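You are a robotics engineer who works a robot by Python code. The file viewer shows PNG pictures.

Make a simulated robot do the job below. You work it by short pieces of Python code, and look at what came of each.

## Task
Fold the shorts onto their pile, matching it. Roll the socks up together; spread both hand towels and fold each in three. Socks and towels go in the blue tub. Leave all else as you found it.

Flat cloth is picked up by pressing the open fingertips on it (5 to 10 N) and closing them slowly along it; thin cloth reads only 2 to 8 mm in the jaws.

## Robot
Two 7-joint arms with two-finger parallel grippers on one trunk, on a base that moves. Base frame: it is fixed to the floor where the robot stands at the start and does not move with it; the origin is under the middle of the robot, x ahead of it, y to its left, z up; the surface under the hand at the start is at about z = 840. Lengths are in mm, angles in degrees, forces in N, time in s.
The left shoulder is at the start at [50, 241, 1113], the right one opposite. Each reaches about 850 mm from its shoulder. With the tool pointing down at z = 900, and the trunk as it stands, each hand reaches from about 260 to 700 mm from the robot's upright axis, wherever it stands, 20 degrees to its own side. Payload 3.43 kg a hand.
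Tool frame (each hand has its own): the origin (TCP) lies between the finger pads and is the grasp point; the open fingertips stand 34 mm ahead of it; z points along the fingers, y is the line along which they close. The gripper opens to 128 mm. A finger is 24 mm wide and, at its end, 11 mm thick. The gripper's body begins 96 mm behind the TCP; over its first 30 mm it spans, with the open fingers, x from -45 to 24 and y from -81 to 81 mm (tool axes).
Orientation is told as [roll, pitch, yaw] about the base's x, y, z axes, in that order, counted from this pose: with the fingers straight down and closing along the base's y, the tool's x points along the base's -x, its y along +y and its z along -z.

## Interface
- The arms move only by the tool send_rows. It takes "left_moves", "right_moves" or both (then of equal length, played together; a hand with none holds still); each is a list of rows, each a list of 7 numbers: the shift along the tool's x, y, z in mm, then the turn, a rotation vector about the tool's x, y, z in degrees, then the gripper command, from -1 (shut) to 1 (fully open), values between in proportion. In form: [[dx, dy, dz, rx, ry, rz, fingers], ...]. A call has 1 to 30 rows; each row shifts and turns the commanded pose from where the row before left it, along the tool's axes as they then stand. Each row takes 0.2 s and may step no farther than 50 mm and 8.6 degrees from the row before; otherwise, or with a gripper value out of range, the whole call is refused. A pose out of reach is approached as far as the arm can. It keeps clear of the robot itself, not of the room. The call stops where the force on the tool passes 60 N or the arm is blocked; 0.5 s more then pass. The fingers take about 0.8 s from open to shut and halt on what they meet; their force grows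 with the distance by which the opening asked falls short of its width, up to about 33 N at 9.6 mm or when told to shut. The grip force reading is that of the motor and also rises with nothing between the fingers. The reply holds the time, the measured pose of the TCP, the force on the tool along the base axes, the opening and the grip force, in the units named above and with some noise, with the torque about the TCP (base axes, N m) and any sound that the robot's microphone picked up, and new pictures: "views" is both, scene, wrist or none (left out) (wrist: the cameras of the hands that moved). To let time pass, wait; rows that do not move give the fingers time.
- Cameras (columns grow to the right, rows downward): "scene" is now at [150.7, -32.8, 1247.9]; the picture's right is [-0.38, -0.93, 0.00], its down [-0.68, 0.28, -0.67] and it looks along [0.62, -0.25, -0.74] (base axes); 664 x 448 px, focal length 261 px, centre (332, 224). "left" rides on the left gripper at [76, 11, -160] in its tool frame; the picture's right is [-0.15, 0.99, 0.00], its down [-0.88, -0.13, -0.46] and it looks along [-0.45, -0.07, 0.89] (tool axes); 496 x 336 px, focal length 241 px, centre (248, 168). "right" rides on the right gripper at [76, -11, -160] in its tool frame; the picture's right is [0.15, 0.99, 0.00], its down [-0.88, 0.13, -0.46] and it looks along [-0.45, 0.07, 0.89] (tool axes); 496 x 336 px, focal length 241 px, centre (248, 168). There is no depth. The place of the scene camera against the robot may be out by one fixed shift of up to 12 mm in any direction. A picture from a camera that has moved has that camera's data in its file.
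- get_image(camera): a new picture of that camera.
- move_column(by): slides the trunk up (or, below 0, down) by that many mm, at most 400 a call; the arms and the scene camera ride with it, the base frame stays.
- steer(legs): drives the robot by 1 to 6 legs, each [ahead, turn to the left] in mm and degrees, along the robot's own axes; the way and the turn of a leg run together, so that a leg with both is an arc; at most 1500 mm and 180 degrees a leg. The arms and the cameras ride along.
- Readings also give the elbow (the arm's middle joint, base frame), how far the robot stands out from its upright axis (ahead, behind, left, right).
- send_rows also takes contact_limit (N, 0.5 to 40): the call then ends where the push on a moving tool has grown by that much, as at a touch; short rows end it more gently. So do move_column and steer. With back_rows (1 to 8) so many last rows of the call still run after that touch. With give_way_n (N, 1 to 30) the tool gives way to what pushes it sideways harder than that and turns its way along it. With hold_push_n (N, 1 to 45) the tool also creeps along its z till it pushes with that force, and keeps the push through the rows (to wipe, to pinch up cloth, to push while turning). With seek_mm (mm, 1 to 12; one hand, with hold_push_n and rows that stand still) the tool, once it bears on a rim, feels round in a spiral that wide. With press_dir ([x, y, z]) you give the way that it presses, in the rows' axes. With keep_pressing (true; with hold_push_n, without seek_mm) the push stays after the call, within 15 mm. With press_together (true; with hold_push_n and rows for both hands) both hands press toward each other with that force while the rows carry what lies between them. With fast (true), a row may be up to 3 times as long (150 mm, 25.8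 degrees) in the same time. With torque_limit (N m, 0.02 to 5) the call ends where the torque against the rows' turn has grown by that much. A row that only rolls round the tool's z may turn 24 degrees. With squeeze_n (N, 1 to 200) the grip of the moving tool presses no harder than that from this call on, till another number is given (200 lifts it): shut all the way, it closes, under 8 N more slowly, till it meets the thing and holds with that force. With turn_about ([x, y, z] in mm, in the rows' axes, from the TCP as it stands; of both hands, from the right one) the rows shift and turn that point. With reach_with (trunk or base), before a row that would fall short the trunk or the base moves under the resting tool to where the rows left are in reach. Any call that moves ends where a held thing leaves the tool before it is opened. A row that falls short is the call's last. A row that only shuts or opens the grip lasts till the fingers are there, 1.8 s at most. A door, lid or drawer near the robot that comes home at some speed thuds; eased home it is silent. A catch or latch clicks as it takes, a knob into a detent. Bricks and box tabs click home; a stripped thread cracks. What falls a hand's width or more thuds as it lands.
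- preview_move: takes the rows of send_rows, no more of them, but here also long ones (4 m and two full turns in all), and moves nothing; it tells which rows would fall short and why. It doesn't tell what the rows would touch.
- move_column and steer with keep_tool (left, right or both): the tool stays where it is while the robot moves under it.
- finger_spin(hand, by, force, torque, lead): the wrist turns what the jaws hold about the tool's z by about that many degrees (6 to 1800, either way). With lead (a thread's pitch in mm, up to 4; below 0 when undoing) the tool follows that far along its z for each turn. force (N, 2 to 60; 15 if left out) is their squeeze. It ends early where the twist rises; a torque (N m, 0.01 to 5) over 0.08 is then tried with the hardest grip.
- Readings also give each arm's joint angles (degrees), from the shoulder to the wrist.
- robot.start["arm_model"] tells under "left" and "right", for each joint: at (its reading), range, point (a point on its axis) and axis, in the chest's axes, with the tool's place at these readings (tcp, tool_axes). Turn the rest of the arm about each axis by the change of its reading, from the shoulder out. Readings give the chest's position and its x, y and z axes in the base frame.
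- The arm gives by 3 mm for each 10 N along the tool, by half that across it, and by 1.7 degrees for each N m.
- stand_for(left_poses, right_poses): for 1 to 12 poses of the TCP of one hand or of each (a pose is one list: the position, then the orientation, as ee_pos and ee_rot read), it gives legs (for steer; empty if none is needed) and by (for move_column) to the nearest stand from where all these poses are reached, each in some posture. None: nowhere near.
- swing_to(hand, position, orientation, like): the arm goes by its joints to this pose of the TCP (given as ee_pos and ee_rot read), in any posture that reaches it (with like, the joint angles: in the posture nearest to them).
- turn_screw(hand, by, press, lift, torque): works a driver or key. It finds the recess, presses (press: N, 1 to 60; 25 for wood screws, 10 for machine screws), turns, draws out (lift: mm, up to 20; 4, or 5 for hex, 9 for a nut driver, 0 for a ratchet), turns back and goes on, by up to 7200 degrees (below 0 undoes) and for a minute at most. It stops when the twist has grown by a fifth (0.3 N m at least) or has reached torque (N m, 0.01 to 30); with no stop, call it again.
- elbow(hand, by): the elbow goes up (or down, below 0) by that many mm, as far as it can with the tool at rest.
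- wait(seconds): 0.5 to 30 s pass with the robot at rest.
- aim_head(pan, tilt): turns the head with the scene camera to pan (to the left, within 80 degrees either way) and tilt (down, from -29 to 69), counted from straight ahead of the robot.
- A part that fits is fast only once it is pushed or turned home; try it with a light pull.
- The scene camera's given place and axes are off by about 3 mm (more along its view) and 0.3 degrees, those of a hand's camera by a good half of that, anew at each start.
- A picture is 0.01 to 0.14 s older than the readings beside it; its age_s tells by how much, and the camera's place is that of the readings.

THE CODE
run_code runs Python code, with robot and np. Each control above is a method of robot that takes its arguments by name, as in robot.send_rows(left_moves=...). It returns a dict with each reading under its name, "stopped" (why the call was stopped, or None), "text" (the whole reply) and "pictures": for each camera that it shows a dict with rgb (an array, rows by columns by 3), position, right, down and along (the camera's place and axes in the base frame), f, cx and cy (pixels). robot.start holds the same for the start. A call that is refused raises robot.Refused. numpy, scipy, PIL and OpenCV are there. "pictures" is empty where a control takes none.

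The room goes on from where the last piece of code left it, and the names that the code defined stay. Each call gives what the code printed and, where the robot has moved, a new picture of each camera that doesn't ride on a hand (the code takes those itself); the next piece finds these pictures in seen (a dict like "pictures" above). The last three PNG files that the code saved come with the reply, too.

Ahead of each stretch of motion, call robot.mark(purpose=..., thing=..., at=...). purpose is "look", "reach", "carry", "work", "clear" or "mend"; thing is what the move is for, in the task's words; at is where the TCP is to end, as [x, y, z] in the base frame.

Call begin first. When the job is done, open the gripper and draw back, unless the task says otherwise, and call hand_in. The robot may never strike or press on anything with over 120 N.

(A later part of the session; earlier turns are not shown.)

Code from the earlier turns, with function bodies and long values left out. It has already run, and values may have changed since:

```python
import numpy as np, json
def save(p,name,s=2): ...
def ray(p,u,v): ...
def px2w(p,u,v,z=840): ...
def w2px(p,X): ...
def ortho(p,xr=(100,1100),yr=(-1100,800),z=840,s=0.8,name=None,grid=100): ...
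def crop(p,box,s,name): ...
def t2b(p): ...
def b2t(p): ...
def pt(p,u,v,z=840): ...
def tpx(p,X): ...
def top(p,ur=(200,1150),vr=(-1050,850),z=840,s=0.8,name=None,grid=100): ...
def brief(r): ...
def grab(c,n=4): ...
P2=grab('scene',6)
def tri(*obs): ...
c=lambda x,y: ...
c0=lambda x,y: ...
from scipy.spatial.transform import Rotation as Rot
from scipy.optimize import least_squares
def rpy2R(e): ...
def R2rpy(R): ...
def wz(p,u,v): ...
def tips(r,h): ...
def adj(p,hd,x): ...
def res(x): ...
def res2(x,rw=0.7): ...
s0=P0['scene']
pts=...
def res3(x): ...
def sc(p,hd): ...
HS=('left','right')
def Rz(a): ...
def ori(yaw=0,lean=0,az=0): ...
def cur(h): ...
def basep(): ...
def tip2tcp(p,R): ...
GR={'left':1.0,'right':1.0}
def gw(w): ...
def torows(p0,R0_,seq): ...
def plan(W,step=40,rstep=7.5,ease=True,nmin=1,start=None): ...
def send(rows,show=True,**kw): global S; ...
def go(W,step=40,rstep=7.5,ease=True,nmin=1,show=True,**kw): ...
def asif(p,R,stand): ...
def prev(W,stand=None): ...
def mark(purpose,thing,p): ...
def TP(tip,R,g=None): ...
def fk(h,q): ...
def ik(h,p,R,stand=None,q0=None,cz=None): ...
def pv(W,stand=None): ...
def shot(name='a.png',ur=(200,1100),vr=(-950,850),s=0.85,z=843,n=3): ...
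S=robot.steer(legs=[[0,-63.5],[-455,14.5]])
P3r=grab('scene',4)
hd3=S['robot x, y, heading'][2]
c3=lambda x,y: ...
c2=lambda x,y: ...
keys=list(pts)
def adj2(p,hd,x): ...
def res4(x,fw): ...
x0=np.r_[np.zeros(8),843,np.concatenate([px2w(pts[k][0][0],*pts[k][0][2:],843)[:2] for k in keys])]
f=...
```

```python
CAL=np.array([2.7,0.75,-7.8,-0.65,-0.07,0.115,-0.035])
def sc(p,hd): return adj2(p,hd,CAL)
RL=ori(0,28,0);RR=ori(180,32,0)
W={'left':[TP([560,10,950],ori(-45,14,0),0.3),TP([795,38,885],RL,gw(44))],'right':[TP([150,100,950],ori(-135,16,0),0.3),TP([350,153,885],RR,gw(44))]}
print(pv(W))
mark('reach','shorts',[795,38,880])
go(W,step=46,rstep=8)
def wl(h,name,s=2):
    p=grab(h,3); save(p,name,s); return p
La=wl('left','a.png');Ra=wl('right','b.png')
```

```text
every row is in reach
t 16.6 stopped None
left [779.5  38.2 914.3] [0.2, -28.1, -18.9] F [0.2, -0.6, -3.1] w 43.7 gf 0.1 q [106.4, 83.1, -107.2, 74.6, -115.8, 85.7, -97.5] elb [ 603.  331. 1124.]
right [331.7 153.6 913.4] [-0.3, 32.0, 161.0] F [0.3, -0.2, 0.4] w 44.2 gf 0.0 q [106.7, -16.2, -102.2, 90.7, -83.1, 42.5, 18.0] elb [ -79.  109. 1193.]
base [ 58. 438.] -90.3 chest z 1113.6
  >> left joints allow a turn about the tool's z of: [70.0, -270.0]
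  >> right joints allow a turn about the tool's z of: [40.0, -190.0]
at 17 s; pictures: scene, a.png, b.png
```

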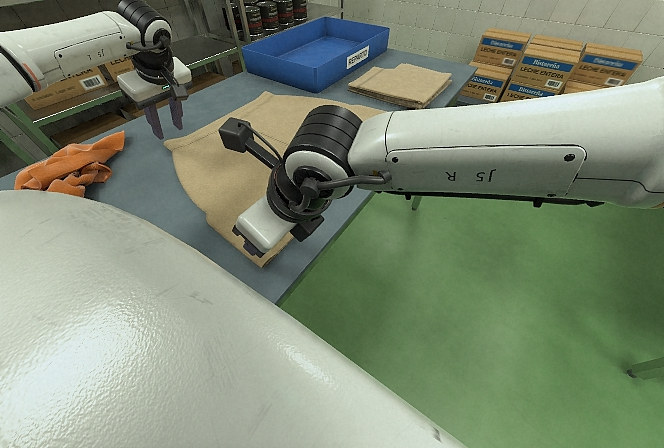

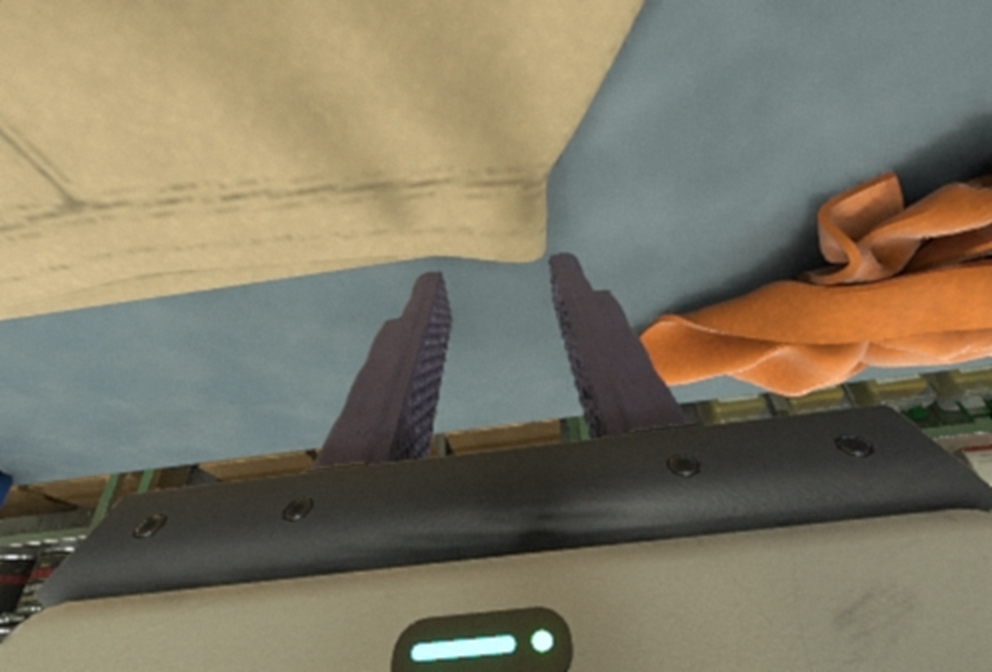

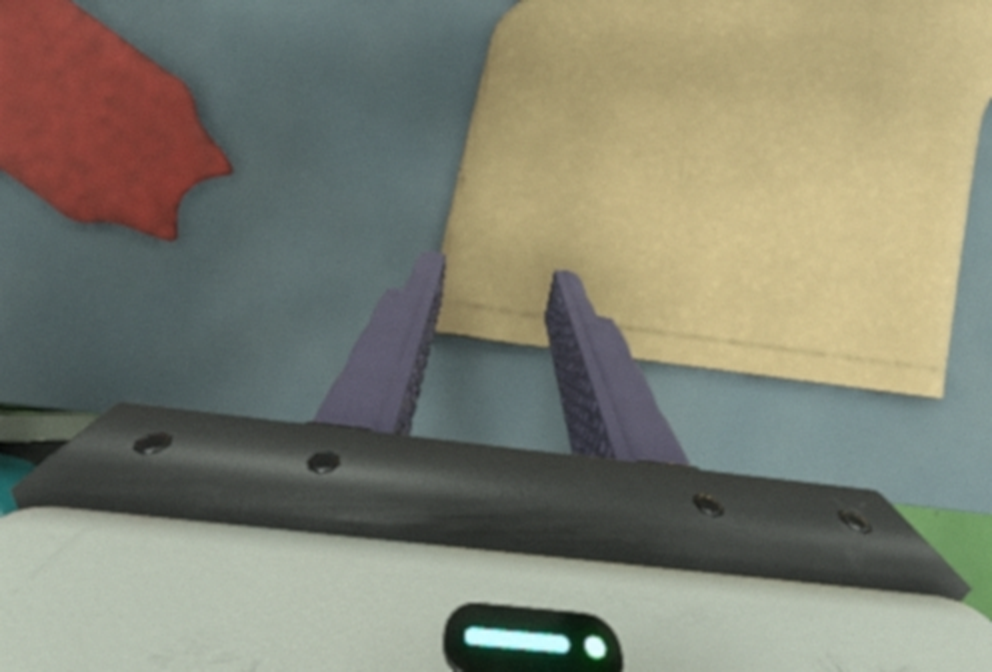

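```python
print('waist corner',pt(La,545/2,258/2,845).round(),'band low',pt(La,548/2,178/2,844).round(),'fly',pt(La,38,103,844).round(), 'top',pt(La,215,128,844).round())
print('hem',pt(Ra,436/2,333/2,843).round(),pt(Ra,942/2,397/2,843).round(),pt(Ra,445/2,250/2,843).round(),pt(Ra,232/2,171/2,843).round())
P4=sc(grab('scene',5),hd3); crop(P4,(335,50,465,120),9,'a.png'); top(P4,ur=(250,700),vr=(-950,-400),z=864,s=2,name='b.png',grid=50)
```

```text
waist corner [822.  63. 845.] band low [773.  67. 844.] fly [ 750. -135.  844.] top [809.   5. 844.]
hem [332. 179. 843.] [333. -96. 843.] [375. 180. 843.] [400. 291. 843.]
at 17 s; pictures: a.png, b.png
```

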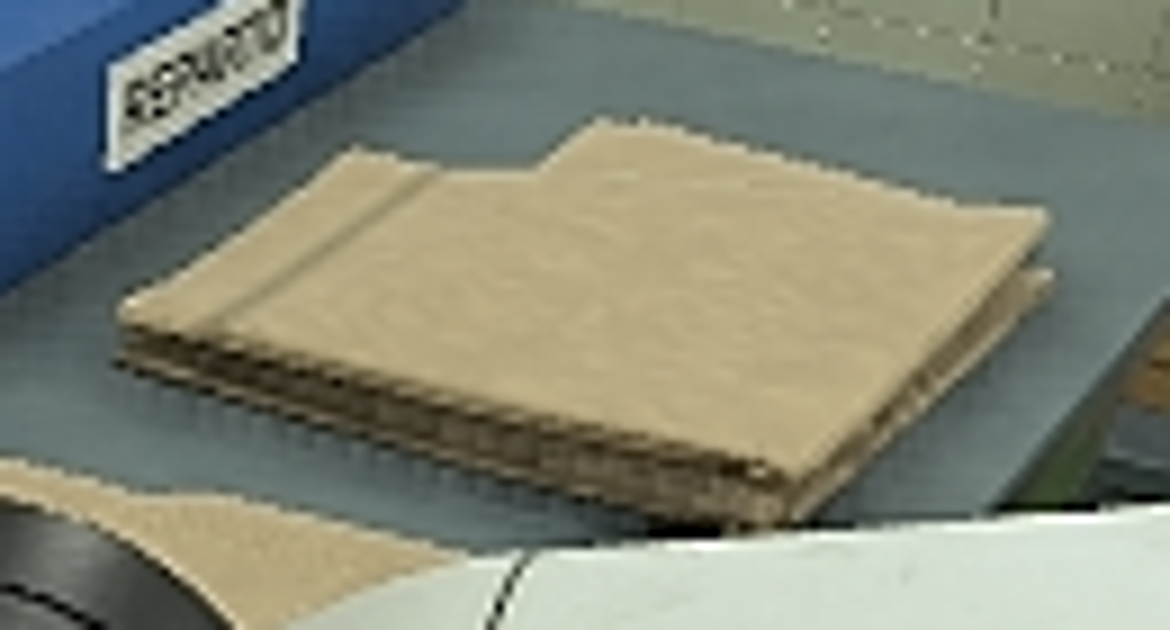

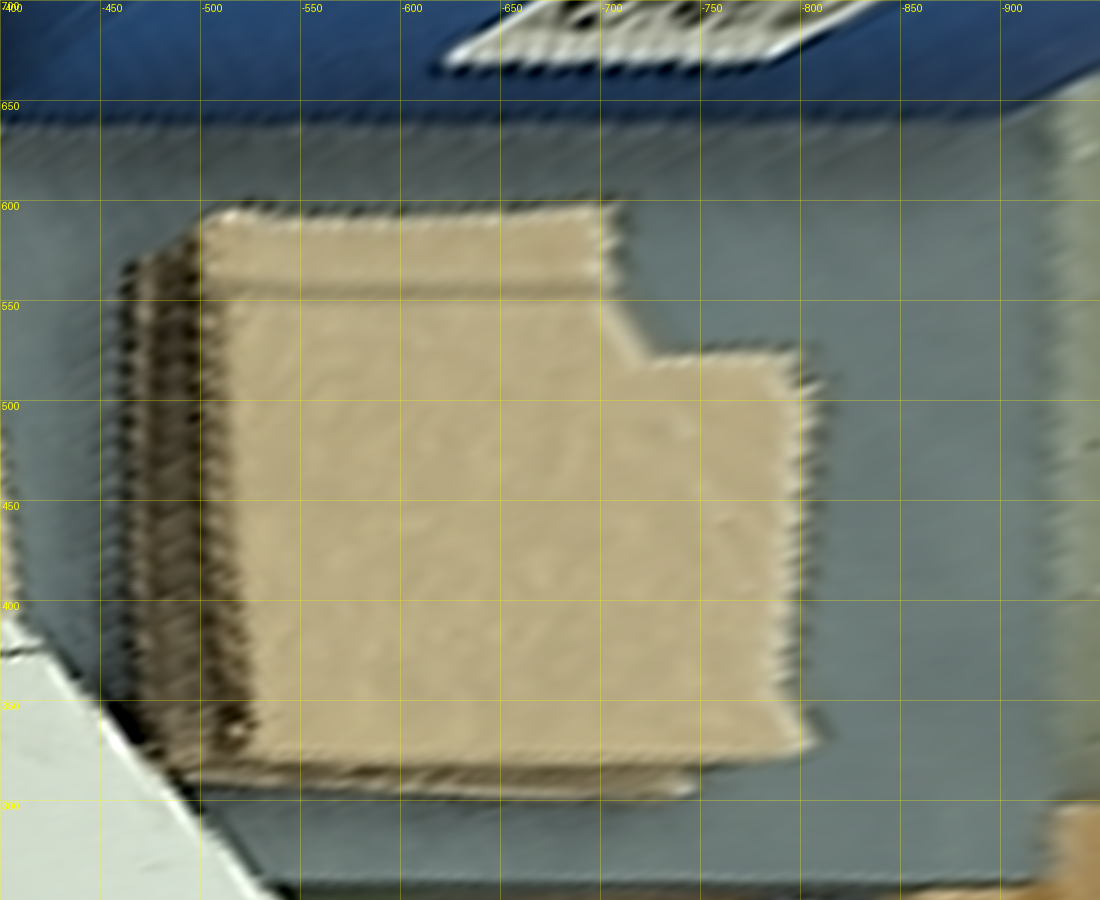

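```python
mark('reach','shorts',tip2tcp([793,38,848],RL))
go({'left':[TP([793,38,853],RL)],'right':[TP([352,154,853],RR)]},step=15,show=False)
def still(hs,n,g=None): return {h:[[0,0,0,0,0,0,GR[h] if g is None else g]]*n for h in hs}
def tip(h):
    p,R=cur(h); return p+R[:,2]*34
print(tip('left'),tip('right'),S['left_force'],S['right_force'])
send(still(HS,5),hold_push_n=8)
print(tip('left'),tip('right'))
La=wl('left','a.png');Ra=wl('right','b.png')
```

```text
[792.91976706  37.74834946 852.92443007] [352.50926585 154.0375248  852.73606171] [-0.1, -1.3, -0.1] [1.1, -0.7, 1.5]
t 19.1 stopped None
left [779.8  37.3 878.5] [-0.5, -27.8, -18.6] F [-3.1, -0.1, 6.3] w 43.7 gf 0.0 q [101.9, 82.9, -108.9, 73.9, -114.4, 79.7, -95.1] elb [ 603.  330. 1118.]
right [337.9 153.5 877. ] [0.4, 32.1, 161.4] F [-0.3, 0.3, 5.5] w 44.2 gf 0.2 q [100.8, -18.1, -104.5, 88.7, -89.8, 42.0, 19.6] elb [ -71.  105. 1162.]
base [ 58. 438.] -90.3 chest z 1112.8
  >> left joints allow a turn about the tool's z of: [70.0, -260.0]
  >> right joints allow a turn about the tool's z of: [150.0, -190.0]
[795.64314617  37.04613364 848.42539204] [355.93493034 153.2964589  848.19855656]
at 19 s; pictures: scene, a.png, b.png
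```

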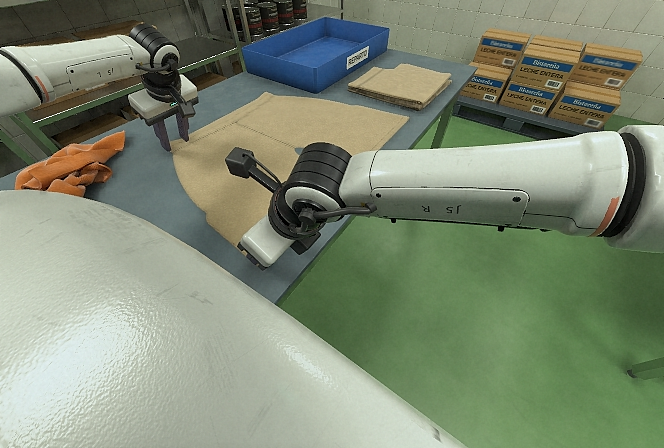

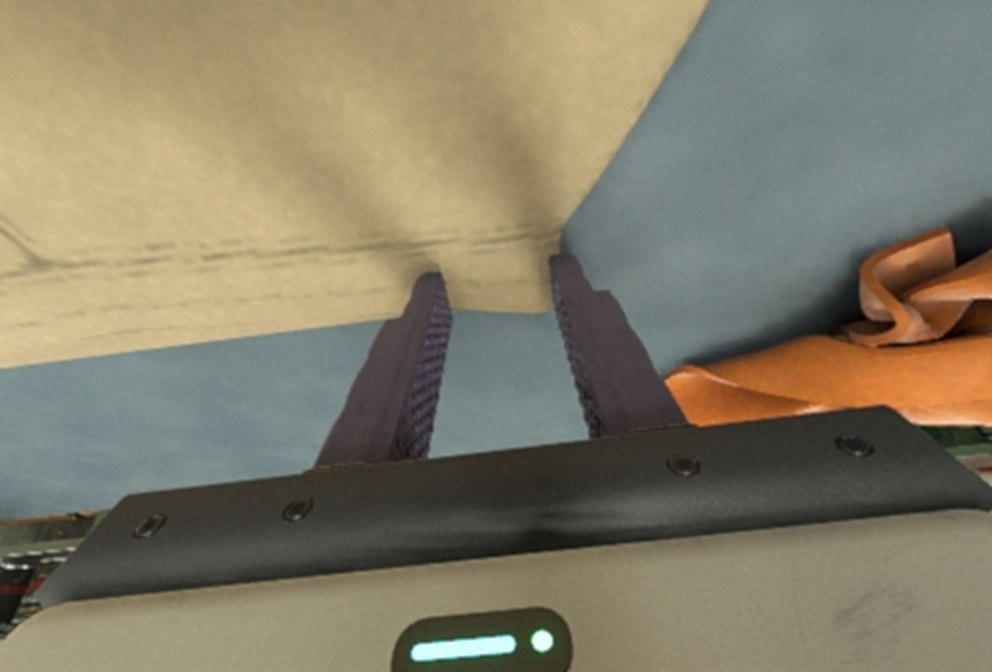

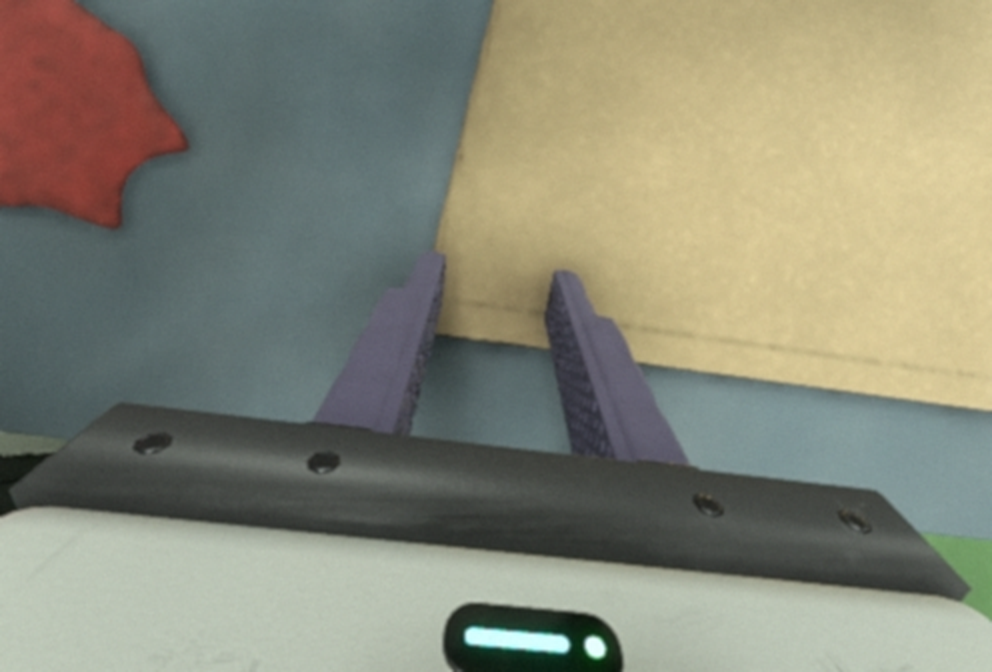

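```python
def closerows(hs,n=8,extra=3):
    return {h:[[0,0,0,0,0,0,float(g)] for g in np.r_[np.linspace(GR[h],-1,n+1)[1:],[-1]*extra]] for h in hs}
send(closerows(HS),hold_push_n=8)
print(tip('left'),tip('right'))
La=wl('left','a.png');Ra=wl('right','b.png')
```

```text
t 32.1 stopped None
left [780.7  36.  878.8] [-1.2, -28.0, -18.6] F [-0.3, -0.6, 8.3] w 4.9 gf 23.6 q [101.5, 83.2, -108.4, 74.1, -114.6, 79.0, -95.1] elb [ 603.  331. 1118.]
right [341.3 153.6 876.7] [0.5, 32.4, 161.4] F [0.0, 0.0, 11.3] w 4.4 gf 33.2 q [100.6, -18.6, -104.5, 88.2, -90.3, 41.7, 19.9] elb [ -68.  106. 1161.]
base [ 58. 438.] -90.3 chest z 1112.7
  >> left joints allow a turn about the tool's z of: [70.0, -260.0]
  >> right joints allow a turn about the tool's z of: [150.0, -50.0]
[796.70330895  35.37231107 848.78636577] [359.53165074 153.35447211 847.99394361]
at 32 s; pictures: scene, a.png, b.png
```

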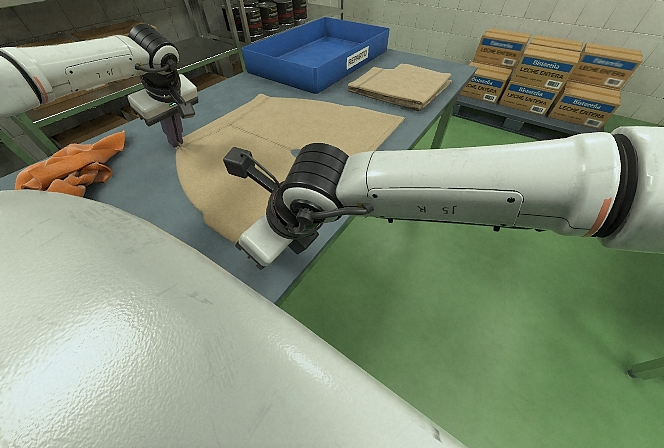

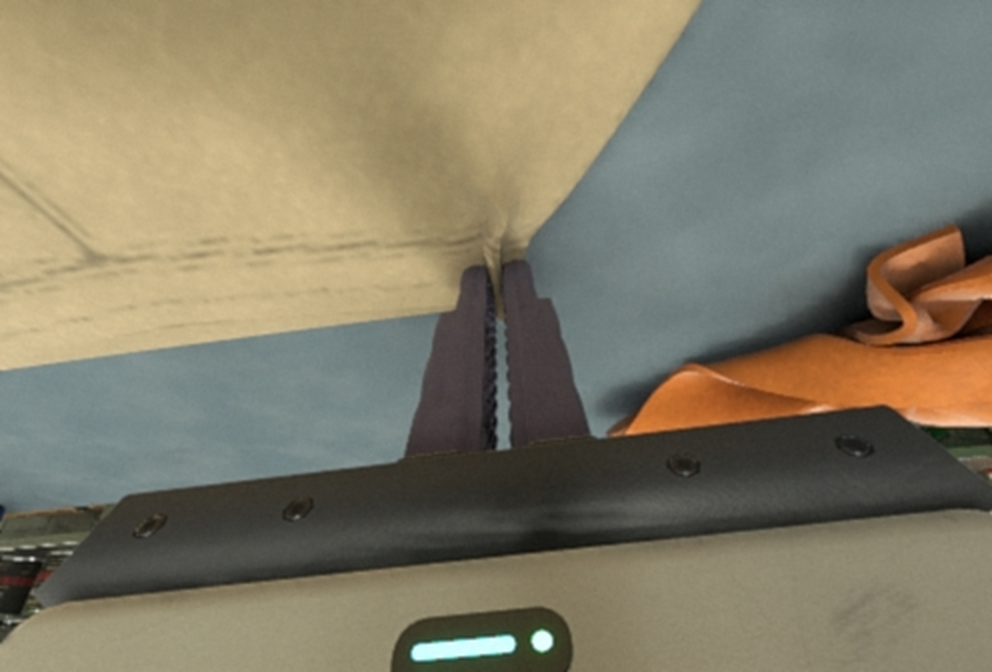

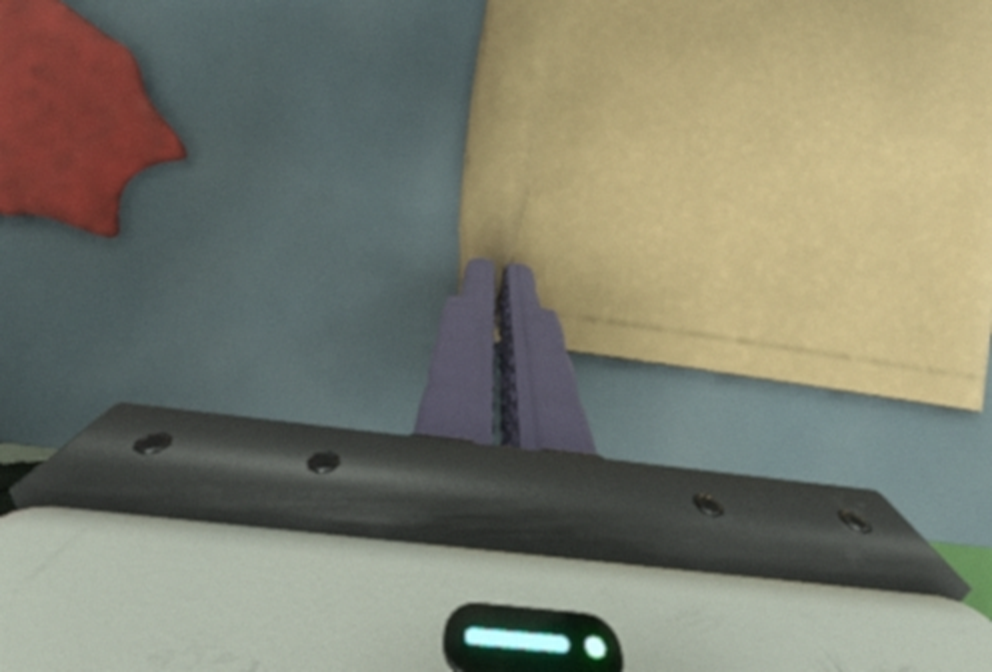

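```python
print(S['text'])
P5=shot(ur=(250,900),vr=(-550,300),s=1.5)
top(Ra,ur=(250,700),vr=(-200,300),s=1.5,z=843,name='b.png',grid=50)
print(pt(Ra,981/2,410/2,843),pt(La,97/2,258/2,844))
```

```text
t: 32.1
left_ee_pos: [750.7, -217.5, 878.8]
left_ee_rot: [-1.2, -28.0, -18.6]
left_force: [-0.3, -0.6, 8.3]
left_mean force: [-1.86, 0.35, 7.6]
left_moment: [-0.19, 0.16, -0.1]
left_grip_width: 4.9
left_grasp_force: 23.6
left_joint angles: [101.5, 83.2, -108.4, 74.1, -114.6, 79.0, -95.1]
left_elbow: [678.0, 119.0, 1118.0]
right_ee_pos: [372.6, 35.4, 876.7]
right_ee_rot: [0.5, 32.4, 161.4]
right_force: [0.0, 0.0, 11.3]
right_mean force: [-0.16, -0.29, 9.12]
right_moment: [-0.03, -0.01, 0.17]
right_grip_width: 4.4
right_grasp_force: 33.2
right_joint angles: [100.6, -18.6, -104.5, 88.2, -90.3, 41.7, 19.9]
right_elbow: [-30.0, 122.0, 1161.0]
left joints allow a turn about the tool's z of: [70.0, -260.0]
right joints allow a turn about the tool's z of: [150.0, -50.0]
trunk travel left (down, up): [-284.0, 117.0]
robot x, y, heading: [195.9, 396.0, -109.1]
stands out: [460.0, 280.0, 750.0, 310.0]
chest position: [194.8, 398.6, 1112.7]
chest axes: [[-0.3265, -0.9452, 0.001], [0.9452, -0.3265, 0.002], [-0.0015, 0.0016, 1.0]]
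head pan, tilt: [34.9, 50.0]
[336.41596903 -80.30658948 843.        ] [ 753.24609232 -116.29067584  844.        ]
at 32 s; pictures: a.png, b.png
```

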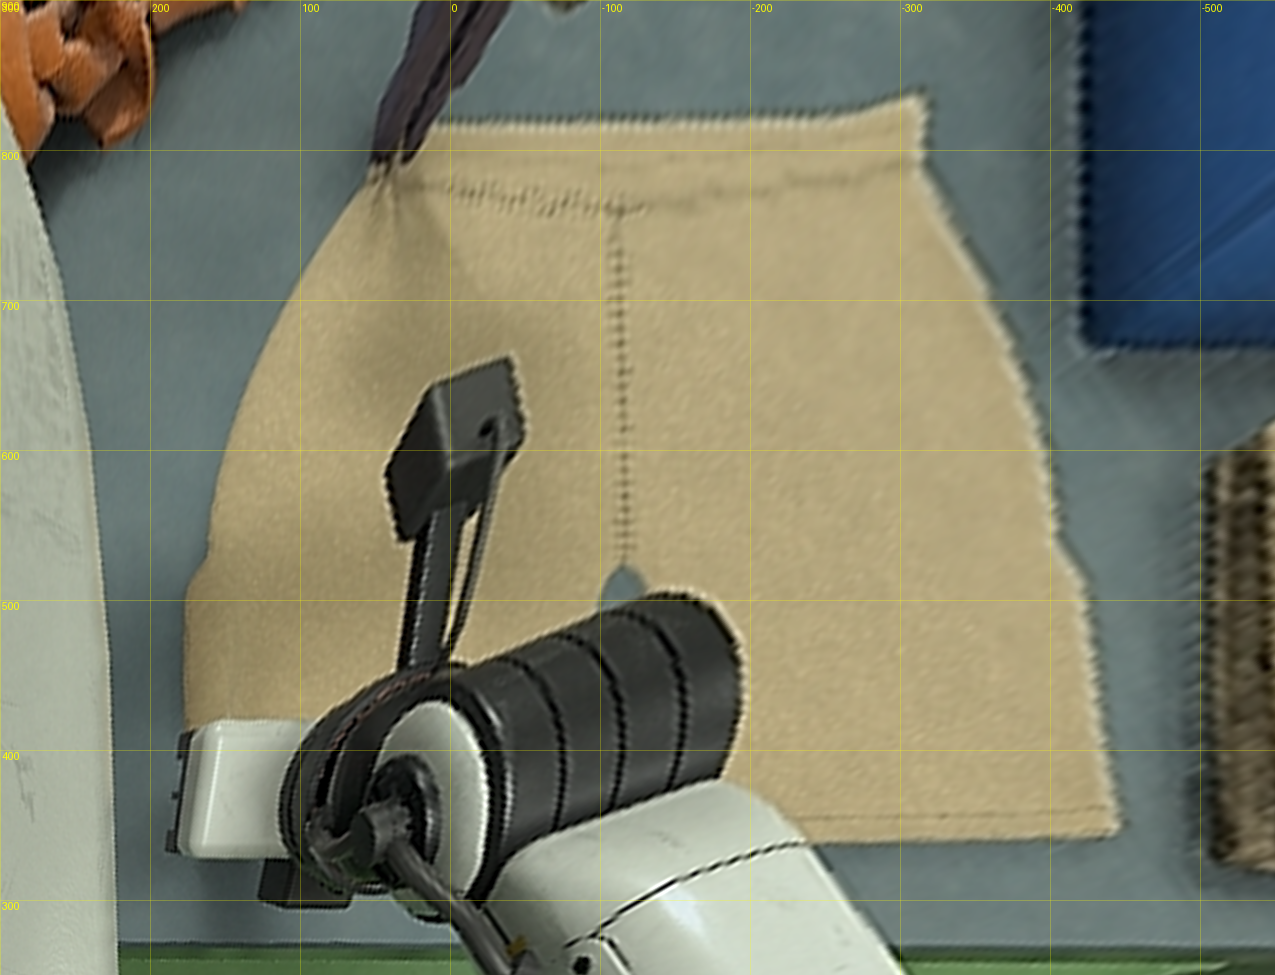

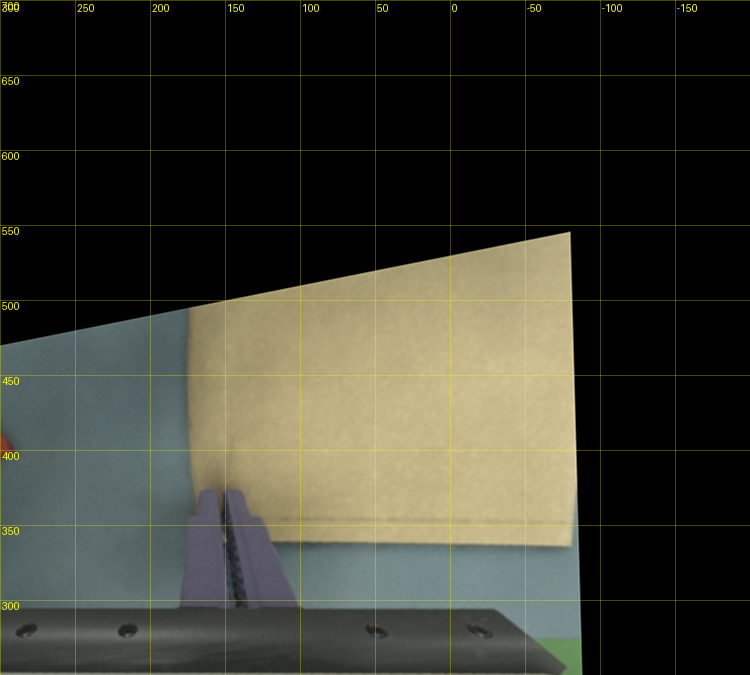

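```python
def Ru(a): return Rot.from_euler('x',a,degrees=True).as_matrix()
def Rv(a): return Rot.from_euler('y',a,degrees=True).as_matrix()
W={'left':[TP([795,30,880],Ru(5)@RL),TP([790,3,925],Ru(20)@RL)],'right':[TP([362,140,910],Ru(5)@RR),TP([366,45,1030],Ru(20)@RR)]}
print(pv(W))
mark('work','shorts',W['left'][-1][0])
go(W,step=28)
P6=shot(ur=(250,900),vr=(-550,300),s=1.2); save(P6,'a.png')
La=wl('left','b.png');Ra=wl('right','c.png')
```

```text
right hand would fall short: row 2 (row 2: the arm would meet the robot's body; short by 72.0 mm and 7.0 degrees; no clear posture reaches the last pose from here; it does with the tool turned by [-5.0, -13.0, -5.0] degrees about the base axes; with reach_with the robot looks for a place from which the rows are in reach)
t 33.9 stopped None
left [777.6   3.9 939.5] [18.9, -26.6, -27.2] F [-0.4, 0.9, -4.3] w 4.7 gf 22.1 q [102.1, 61.3, -107.8, 44.9, -112.4, 95.5, -112.3] elb [ 561.  224. 1141.]
right [ 348.    89.9 1006.2] [-16.2, 30.5, 152.8] F [0.6, -0.8, 0.0] w 4.2 gf 33.2 q [100.4, -18.7, -84.9, 61.7, -64.1, 66.8, -7.8] elb [ -67.  107. 1166.]
base [ 58. 438.] -90.3 chest z 1112.6
  >> right hand out of reach, approached as far as the arm can: row 7 (row 7: the arm would meet the robot's body; short by 28.0 mm and 3.0 degrees)
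  >> left joints allow a turn about the tool's z of: [60.0, -290.0]
  >> right joints allow a turn about the tool's z of: [20.0, -10.0]
at 34 s; pictures: scene, a.png, b.png, c.png
```

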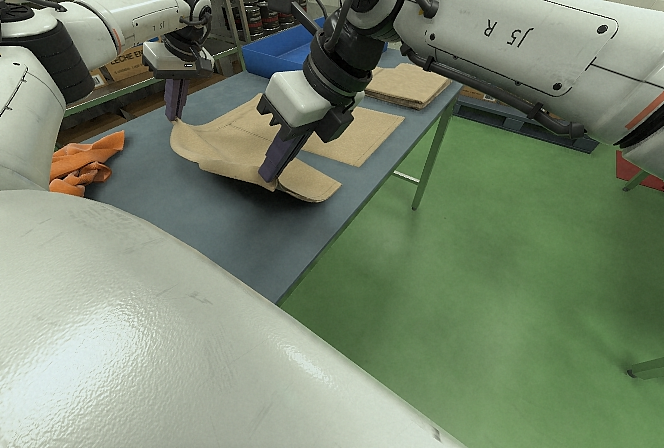

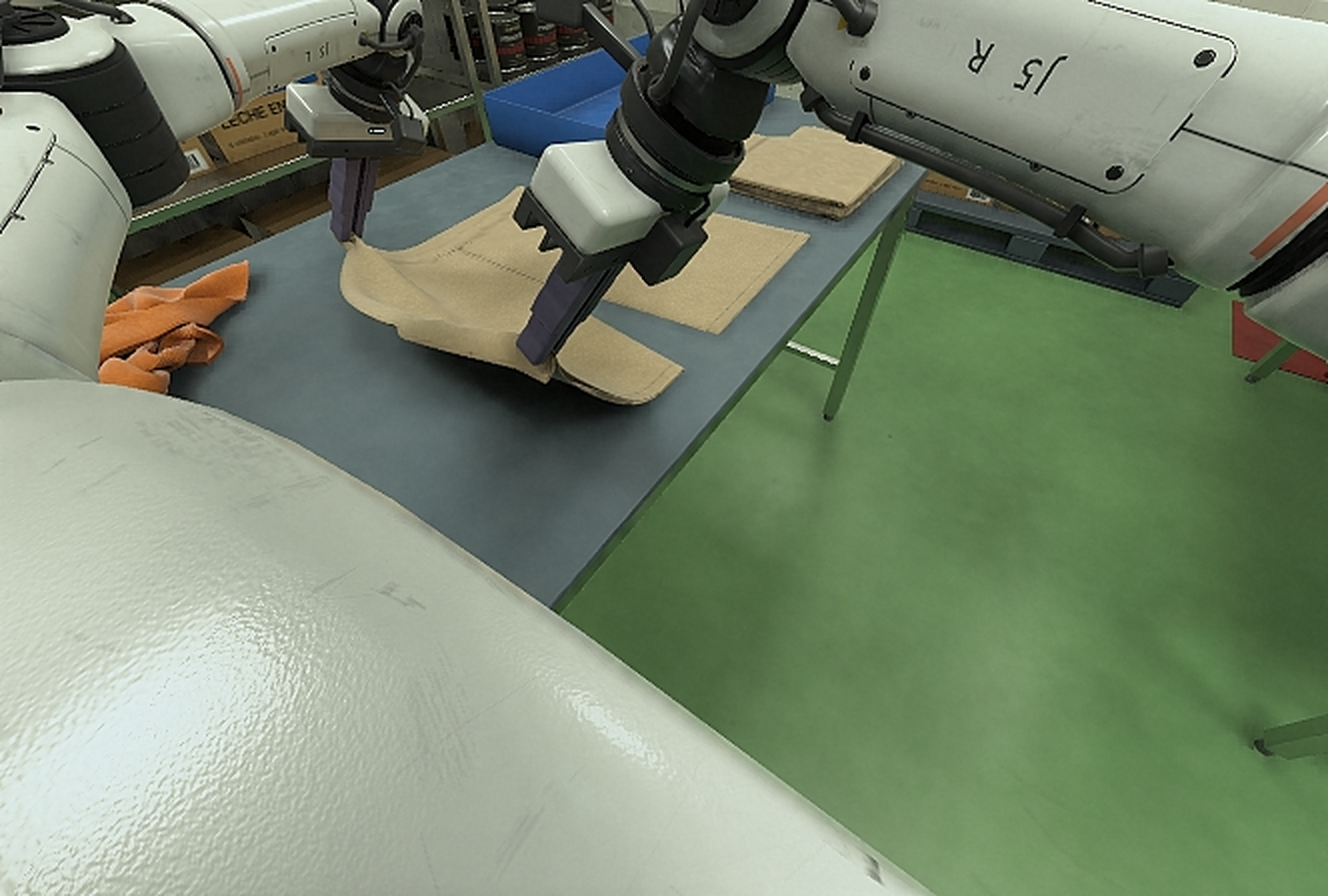

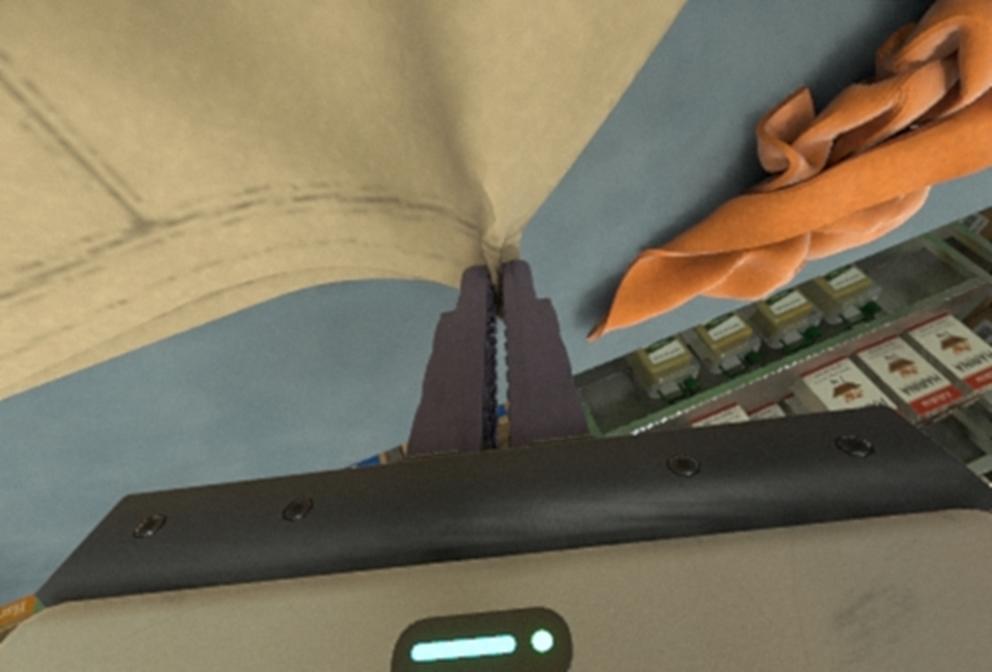

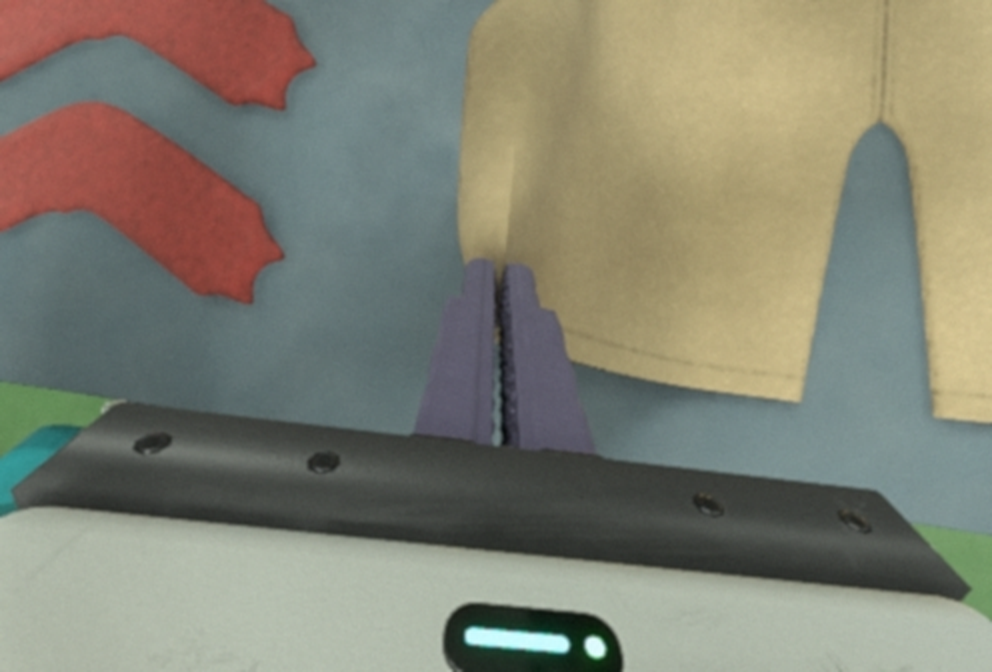

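```python
print(tip('left'),tip('right'))
for t,ru,ln in[([366,40,1030],15,45),([366,40,1030],15,55),([366,20,1040],25,50),([366,0,1040],10,45),([366,40,1000],20,45),([366,0,1060],0,50)]:
    R=Ru(ru)@ori(180,ln,0);tp=TP(t,R); print(t,ru,ln,ik('right',tp[0],tp[1]),pv({'right':[tp]})[:200])
```

```text
[793.48391699  12.70203051 910.73782811] [365.75931867  96.90367394 978.06782057]
[366, 40, 1030] 15 45 (array([ 97., -12., -79.,  61., -63.,  61., -14.]), 0.0, array([ 346., -157.,   41.])) every row is in reach
[366, 40, 1030] 15 55 (array([ 91.,  -5., -79.,  73., -67.,  49., -12.]), 0.0, array([ 357., -195.,   11.])) every row is in reach
[366, 20, 1040] 25 50 (array([ 93., -13., -75.,  52., -57.,  65., -19.]), 0.0, array([ 347., -152.,   20.])) every row is in reach
[366, 0, 1040] 10 45 (array([ 99., -15., -79.,  52., -63.,  64., -22.]), 0.0, array([ 341., -144.,   50.])) every row is in reach
[366, 40, 1000] 20 45 (array([ 93., -13., -80.,  58., -61.,  62., -16.]), 0.0, array([ 348., -154.,   18.])) every row is in reach
[366, 0, 1060] 0 50 (array([100.,  -8., -80.,  66., -71.,  53., -17.]), 0.0, array([ 348., -177.,   57.])) every row is in reach
at 34 s; pictures: scene
```

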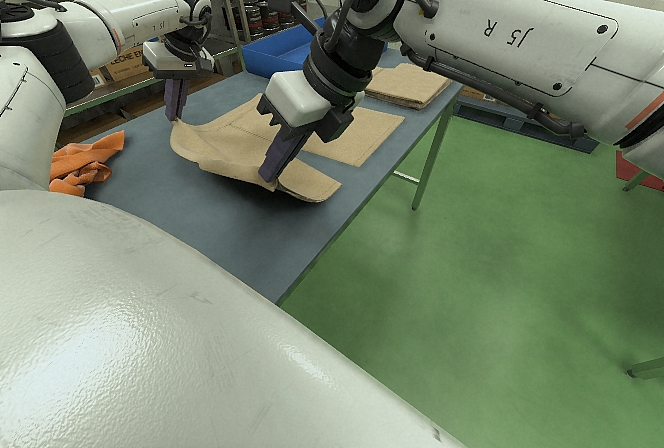

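```python
def gos(W,**kw):
    t=pv(W)
    if 'every row' not in t: print('NOT SENT:',t); return None
    return go(W,**kw)
W={'left':[TP([775,-25,945],Ru(22)@ori(0,36,0))],'right':[TP([370,10,1050],Ru(15)@ori(180,46,0))]}
mark('work','shorts',W['left'][-1][0]+np.array([0,-95,0]))
if gos(W,step=30):
    S=robot.steer(legs=[[100,0]]); brief(S)
P6=sc(grab('scene'),S['robot x, y, heading'][2]); save(P6,'a.png')
La=wl('left','b.png');Ra=wl('right','c.png');print(tip('left'),tip('right'))
```

```text
t 35.6 stopped None
left [754.9 -34.7 969.9] [26.9, -33.2, -34.3] F [-0.3, 0.8, -3.9] w 4.7 gf 22.4 q [101.8, 51.0, -110.7, 38.7, -117.2, 98.2, -113.4] elb [ 527.  180. 1148.]
right [ 345.5    4.5 1072.9] [-20.7, 44.2, 146.3] F [2.3, -0.9, -0.5] w 4.2 gf 33.3 q [98.5, -15.7, -76.6, 49.5, -61.0, 65.8, -20.7] elb [ -83.  101. 1160.]
base [ 58. 438.] -90.3 chest z 1112.6
  >> left joints allow a turn about the tool's z of: [60.0, -290.0]
  >> right joints allow a turn about the tool's z of: [200.0, -150.0]
t 37.1 stopped None
left [ 755.8 -135.7  969.9] [26.8, -33.1, -34.1] F [-0.5, 0.7, -3.7] w 4.7 gf 21.8 q [101.7, 50.8, -110.6, 38.2, -117.1, 98.0, -113.6] elb [ 526.   79. 1148.]
right [ 345.1  -97.4 1072.5] [-20.8, 44.1, 146.4] F [1.3, -0.3, 0.0] w 4.2 gf 33.1 q [98.4, -15.6, -76.6, 49.5, -61.0, 65.8, -20.8] elb [ -83.   -2. 1160.]
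base [ 59. 337.] -90.5 chest z 1112.6
[ 775.87260775 -125.24210651  944.47698123] [ 369.56363975  -91.36051553 1049.67502133]
at 38 s; pictures: scene, a.png, b.png, c.png
```

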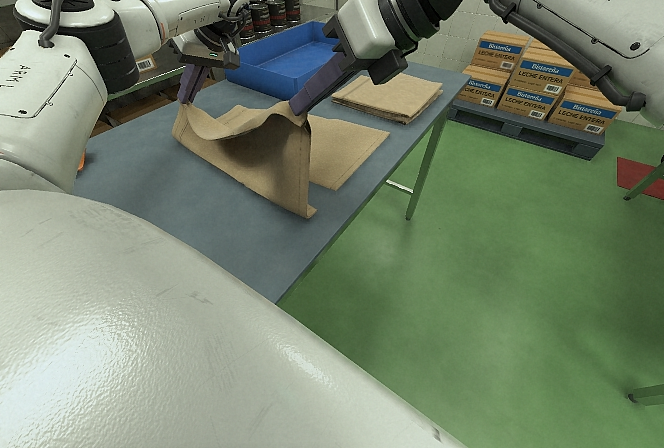

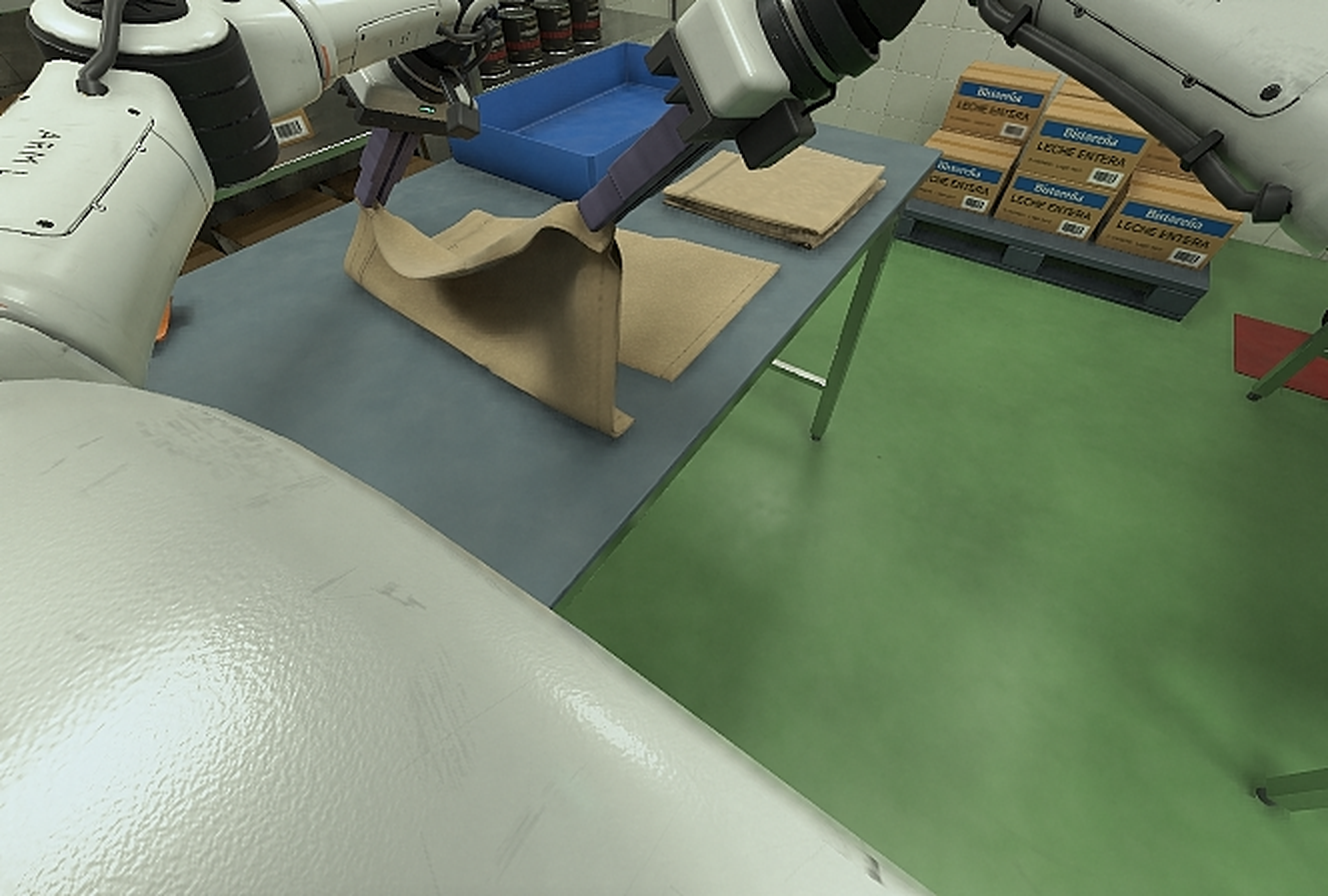

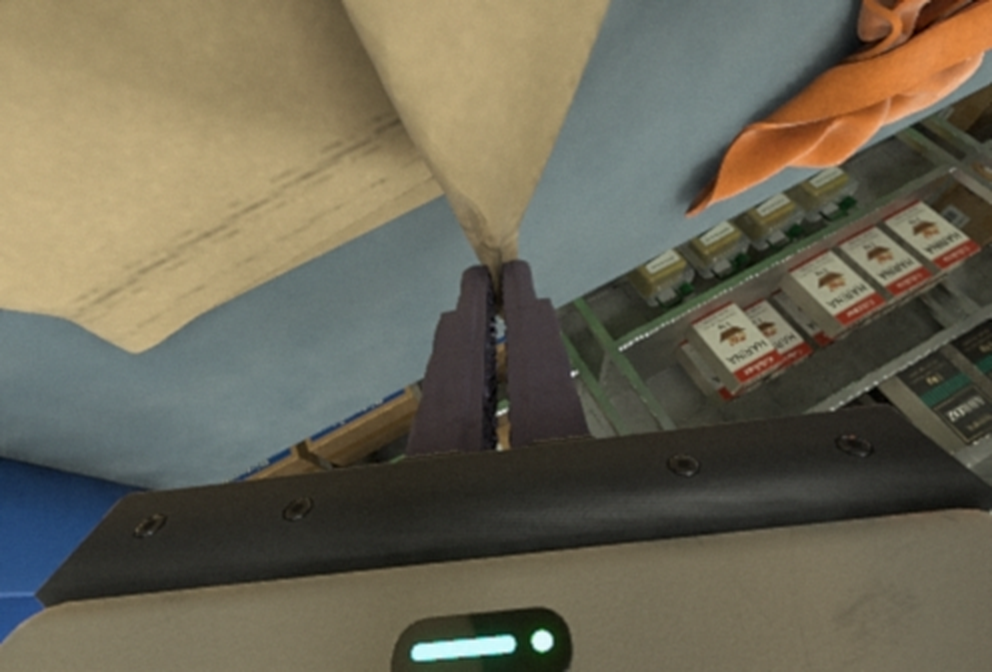

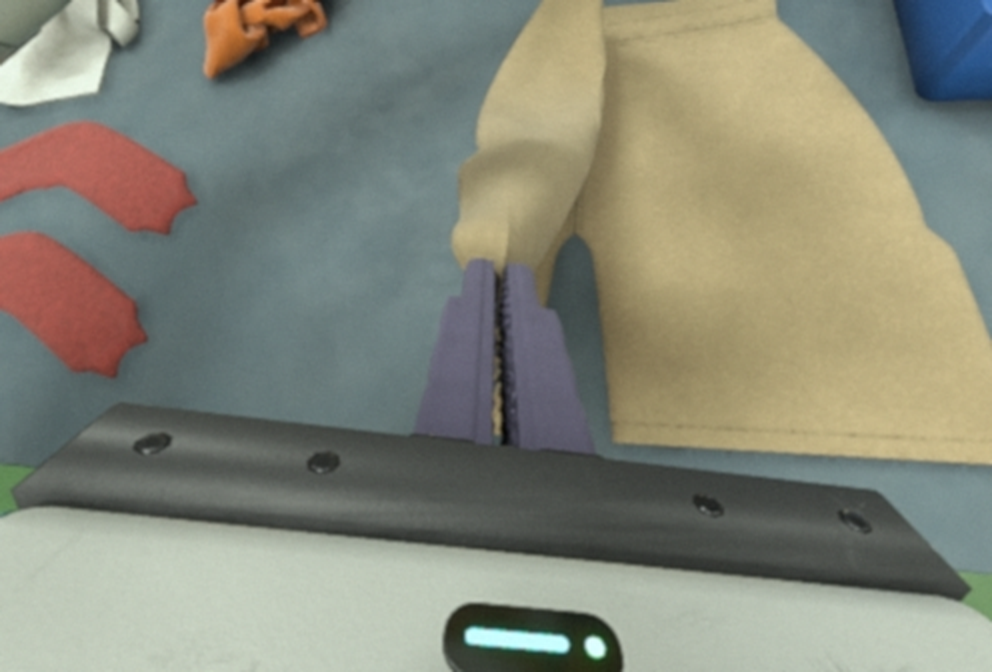

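```python
st=(77,45,-60)
for ru,ln in[(30,30),(35,35),(40,35),(25,25)]:
    tp=TP([797,-266,855],Ru(ru)@ori(0,ln,0)); print(ru,ln,ik('left',tp[0],tp[1],st))
for ru,ln in[(45,20),(45,10),(55,20)]:
    tp=TP([362,-384,855],Ru(ru)@ori(180,ln,0)); print(ru,ln,ik('right',tp[0],tp[1],st))
mark('work','shorts',cur('left')[0]+np.array([0,-90,0]))
S=robot.steer(legs=[[92,0]]); brief(S)
S=robot.steer(legs=[[140,0],[70,30]],keep_tool='both'); brief(S)
P6=sc(grab('scene'),S['robot x, y, heading'][2]); save(P6,'a.png')
Ra=wl('right','c.png');print(tip('left'),tip('right'))
```

```text
30 30 (array([  86.,    8., -107.,    8., -114.,   91., -128.]), 4.1, array([358., 268., -28.]))
35 35 (array([  84.,    6., -110.,    8., -117.,   91., -127.]), 3.8, array([358., 257., -38.]))
40 35 (array([  83.,    5., -111.,    8., -119.,   92., -129.]), 13.1, array([357., 252., -43.]))
25 25 (array([  88.,   11., -104.,    8., -111.,   91., -128.]), 4.1, array([358., 280., -18.]))
45 20 (array([ 79.,   9., -81.,  39., -54.,  90., -23.]), 0.0, array([ 354., -270.,  -55.]))
45 10 (array([ 83.,  -9., -80.,   8., -61., 105., -35.]), 7.7, array([ 351., -173.,  -34.]))
55 20 (array([ 78.,  -5., -74.,   8., -56., 104., -35.]), 2.3, array([ 352., -197.,  -57.]))
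t 39.6 stopped None
left [ 756.2 -227.6  969.8] [26.8, -33.1, -34.1] F [-0.3, -0.2, -1.7] w 4.7 gf 21.4 q [101.7, 50.8, -110.6, 38.2, -117.1, 98.0, -113.6] elb [ 526.  -13. 1148.]
right [ 345.4 -189.7 1072.3] [-20.8, 44.1, 146.5] F [1.2, -0.8, -0.7] w 4.2 gf 33.1 q [98.4, -15.6, -76.6, 49.5, -61.0, 65.8, -20.8] elb [ -82.  -93. 1160.]
base [ 57. 248.] -90.2 chest z 1112.6
t 50.1 stopped stopped in leg 2: the robot was blocked (the scanner: something stands in the base's way); the commanded pose is now the measured one
left [ 753.  -233.6  969.8] [27.0, -33.0, -34.6] F [0.0, 0.0, -3.5] w 4.7 gf 22.1 q [104.9, 46.4, -108.4, 74.1, -115.6, 104.5, -101.0] elb [ 595.   -6. 1164.]
right [ 342.8 -191.5 1072.2] [-20.6, 44.2, 146.2] F [2.0, -0.7, -0.3] w 4.2 gf 33.2 q [116.5, 19.4, -90.6, 118.4, -86.4, 41.6, 50.5] elb [ -88. -381. 1245.]
base [68. 44.] -64.7 chest z 1111.9
  >> stops so far: 1
  >> stopped in leg 2: the robot was blocked (the scanner: something stands in the base's way); the commanded pose is now the measured one
[ 773.03459742 -223.25152498  944.39312778] [ 367.34466419 -185.72850488 1049.38358564]
at 50 s; pictures: scene, a.png, c.png
```

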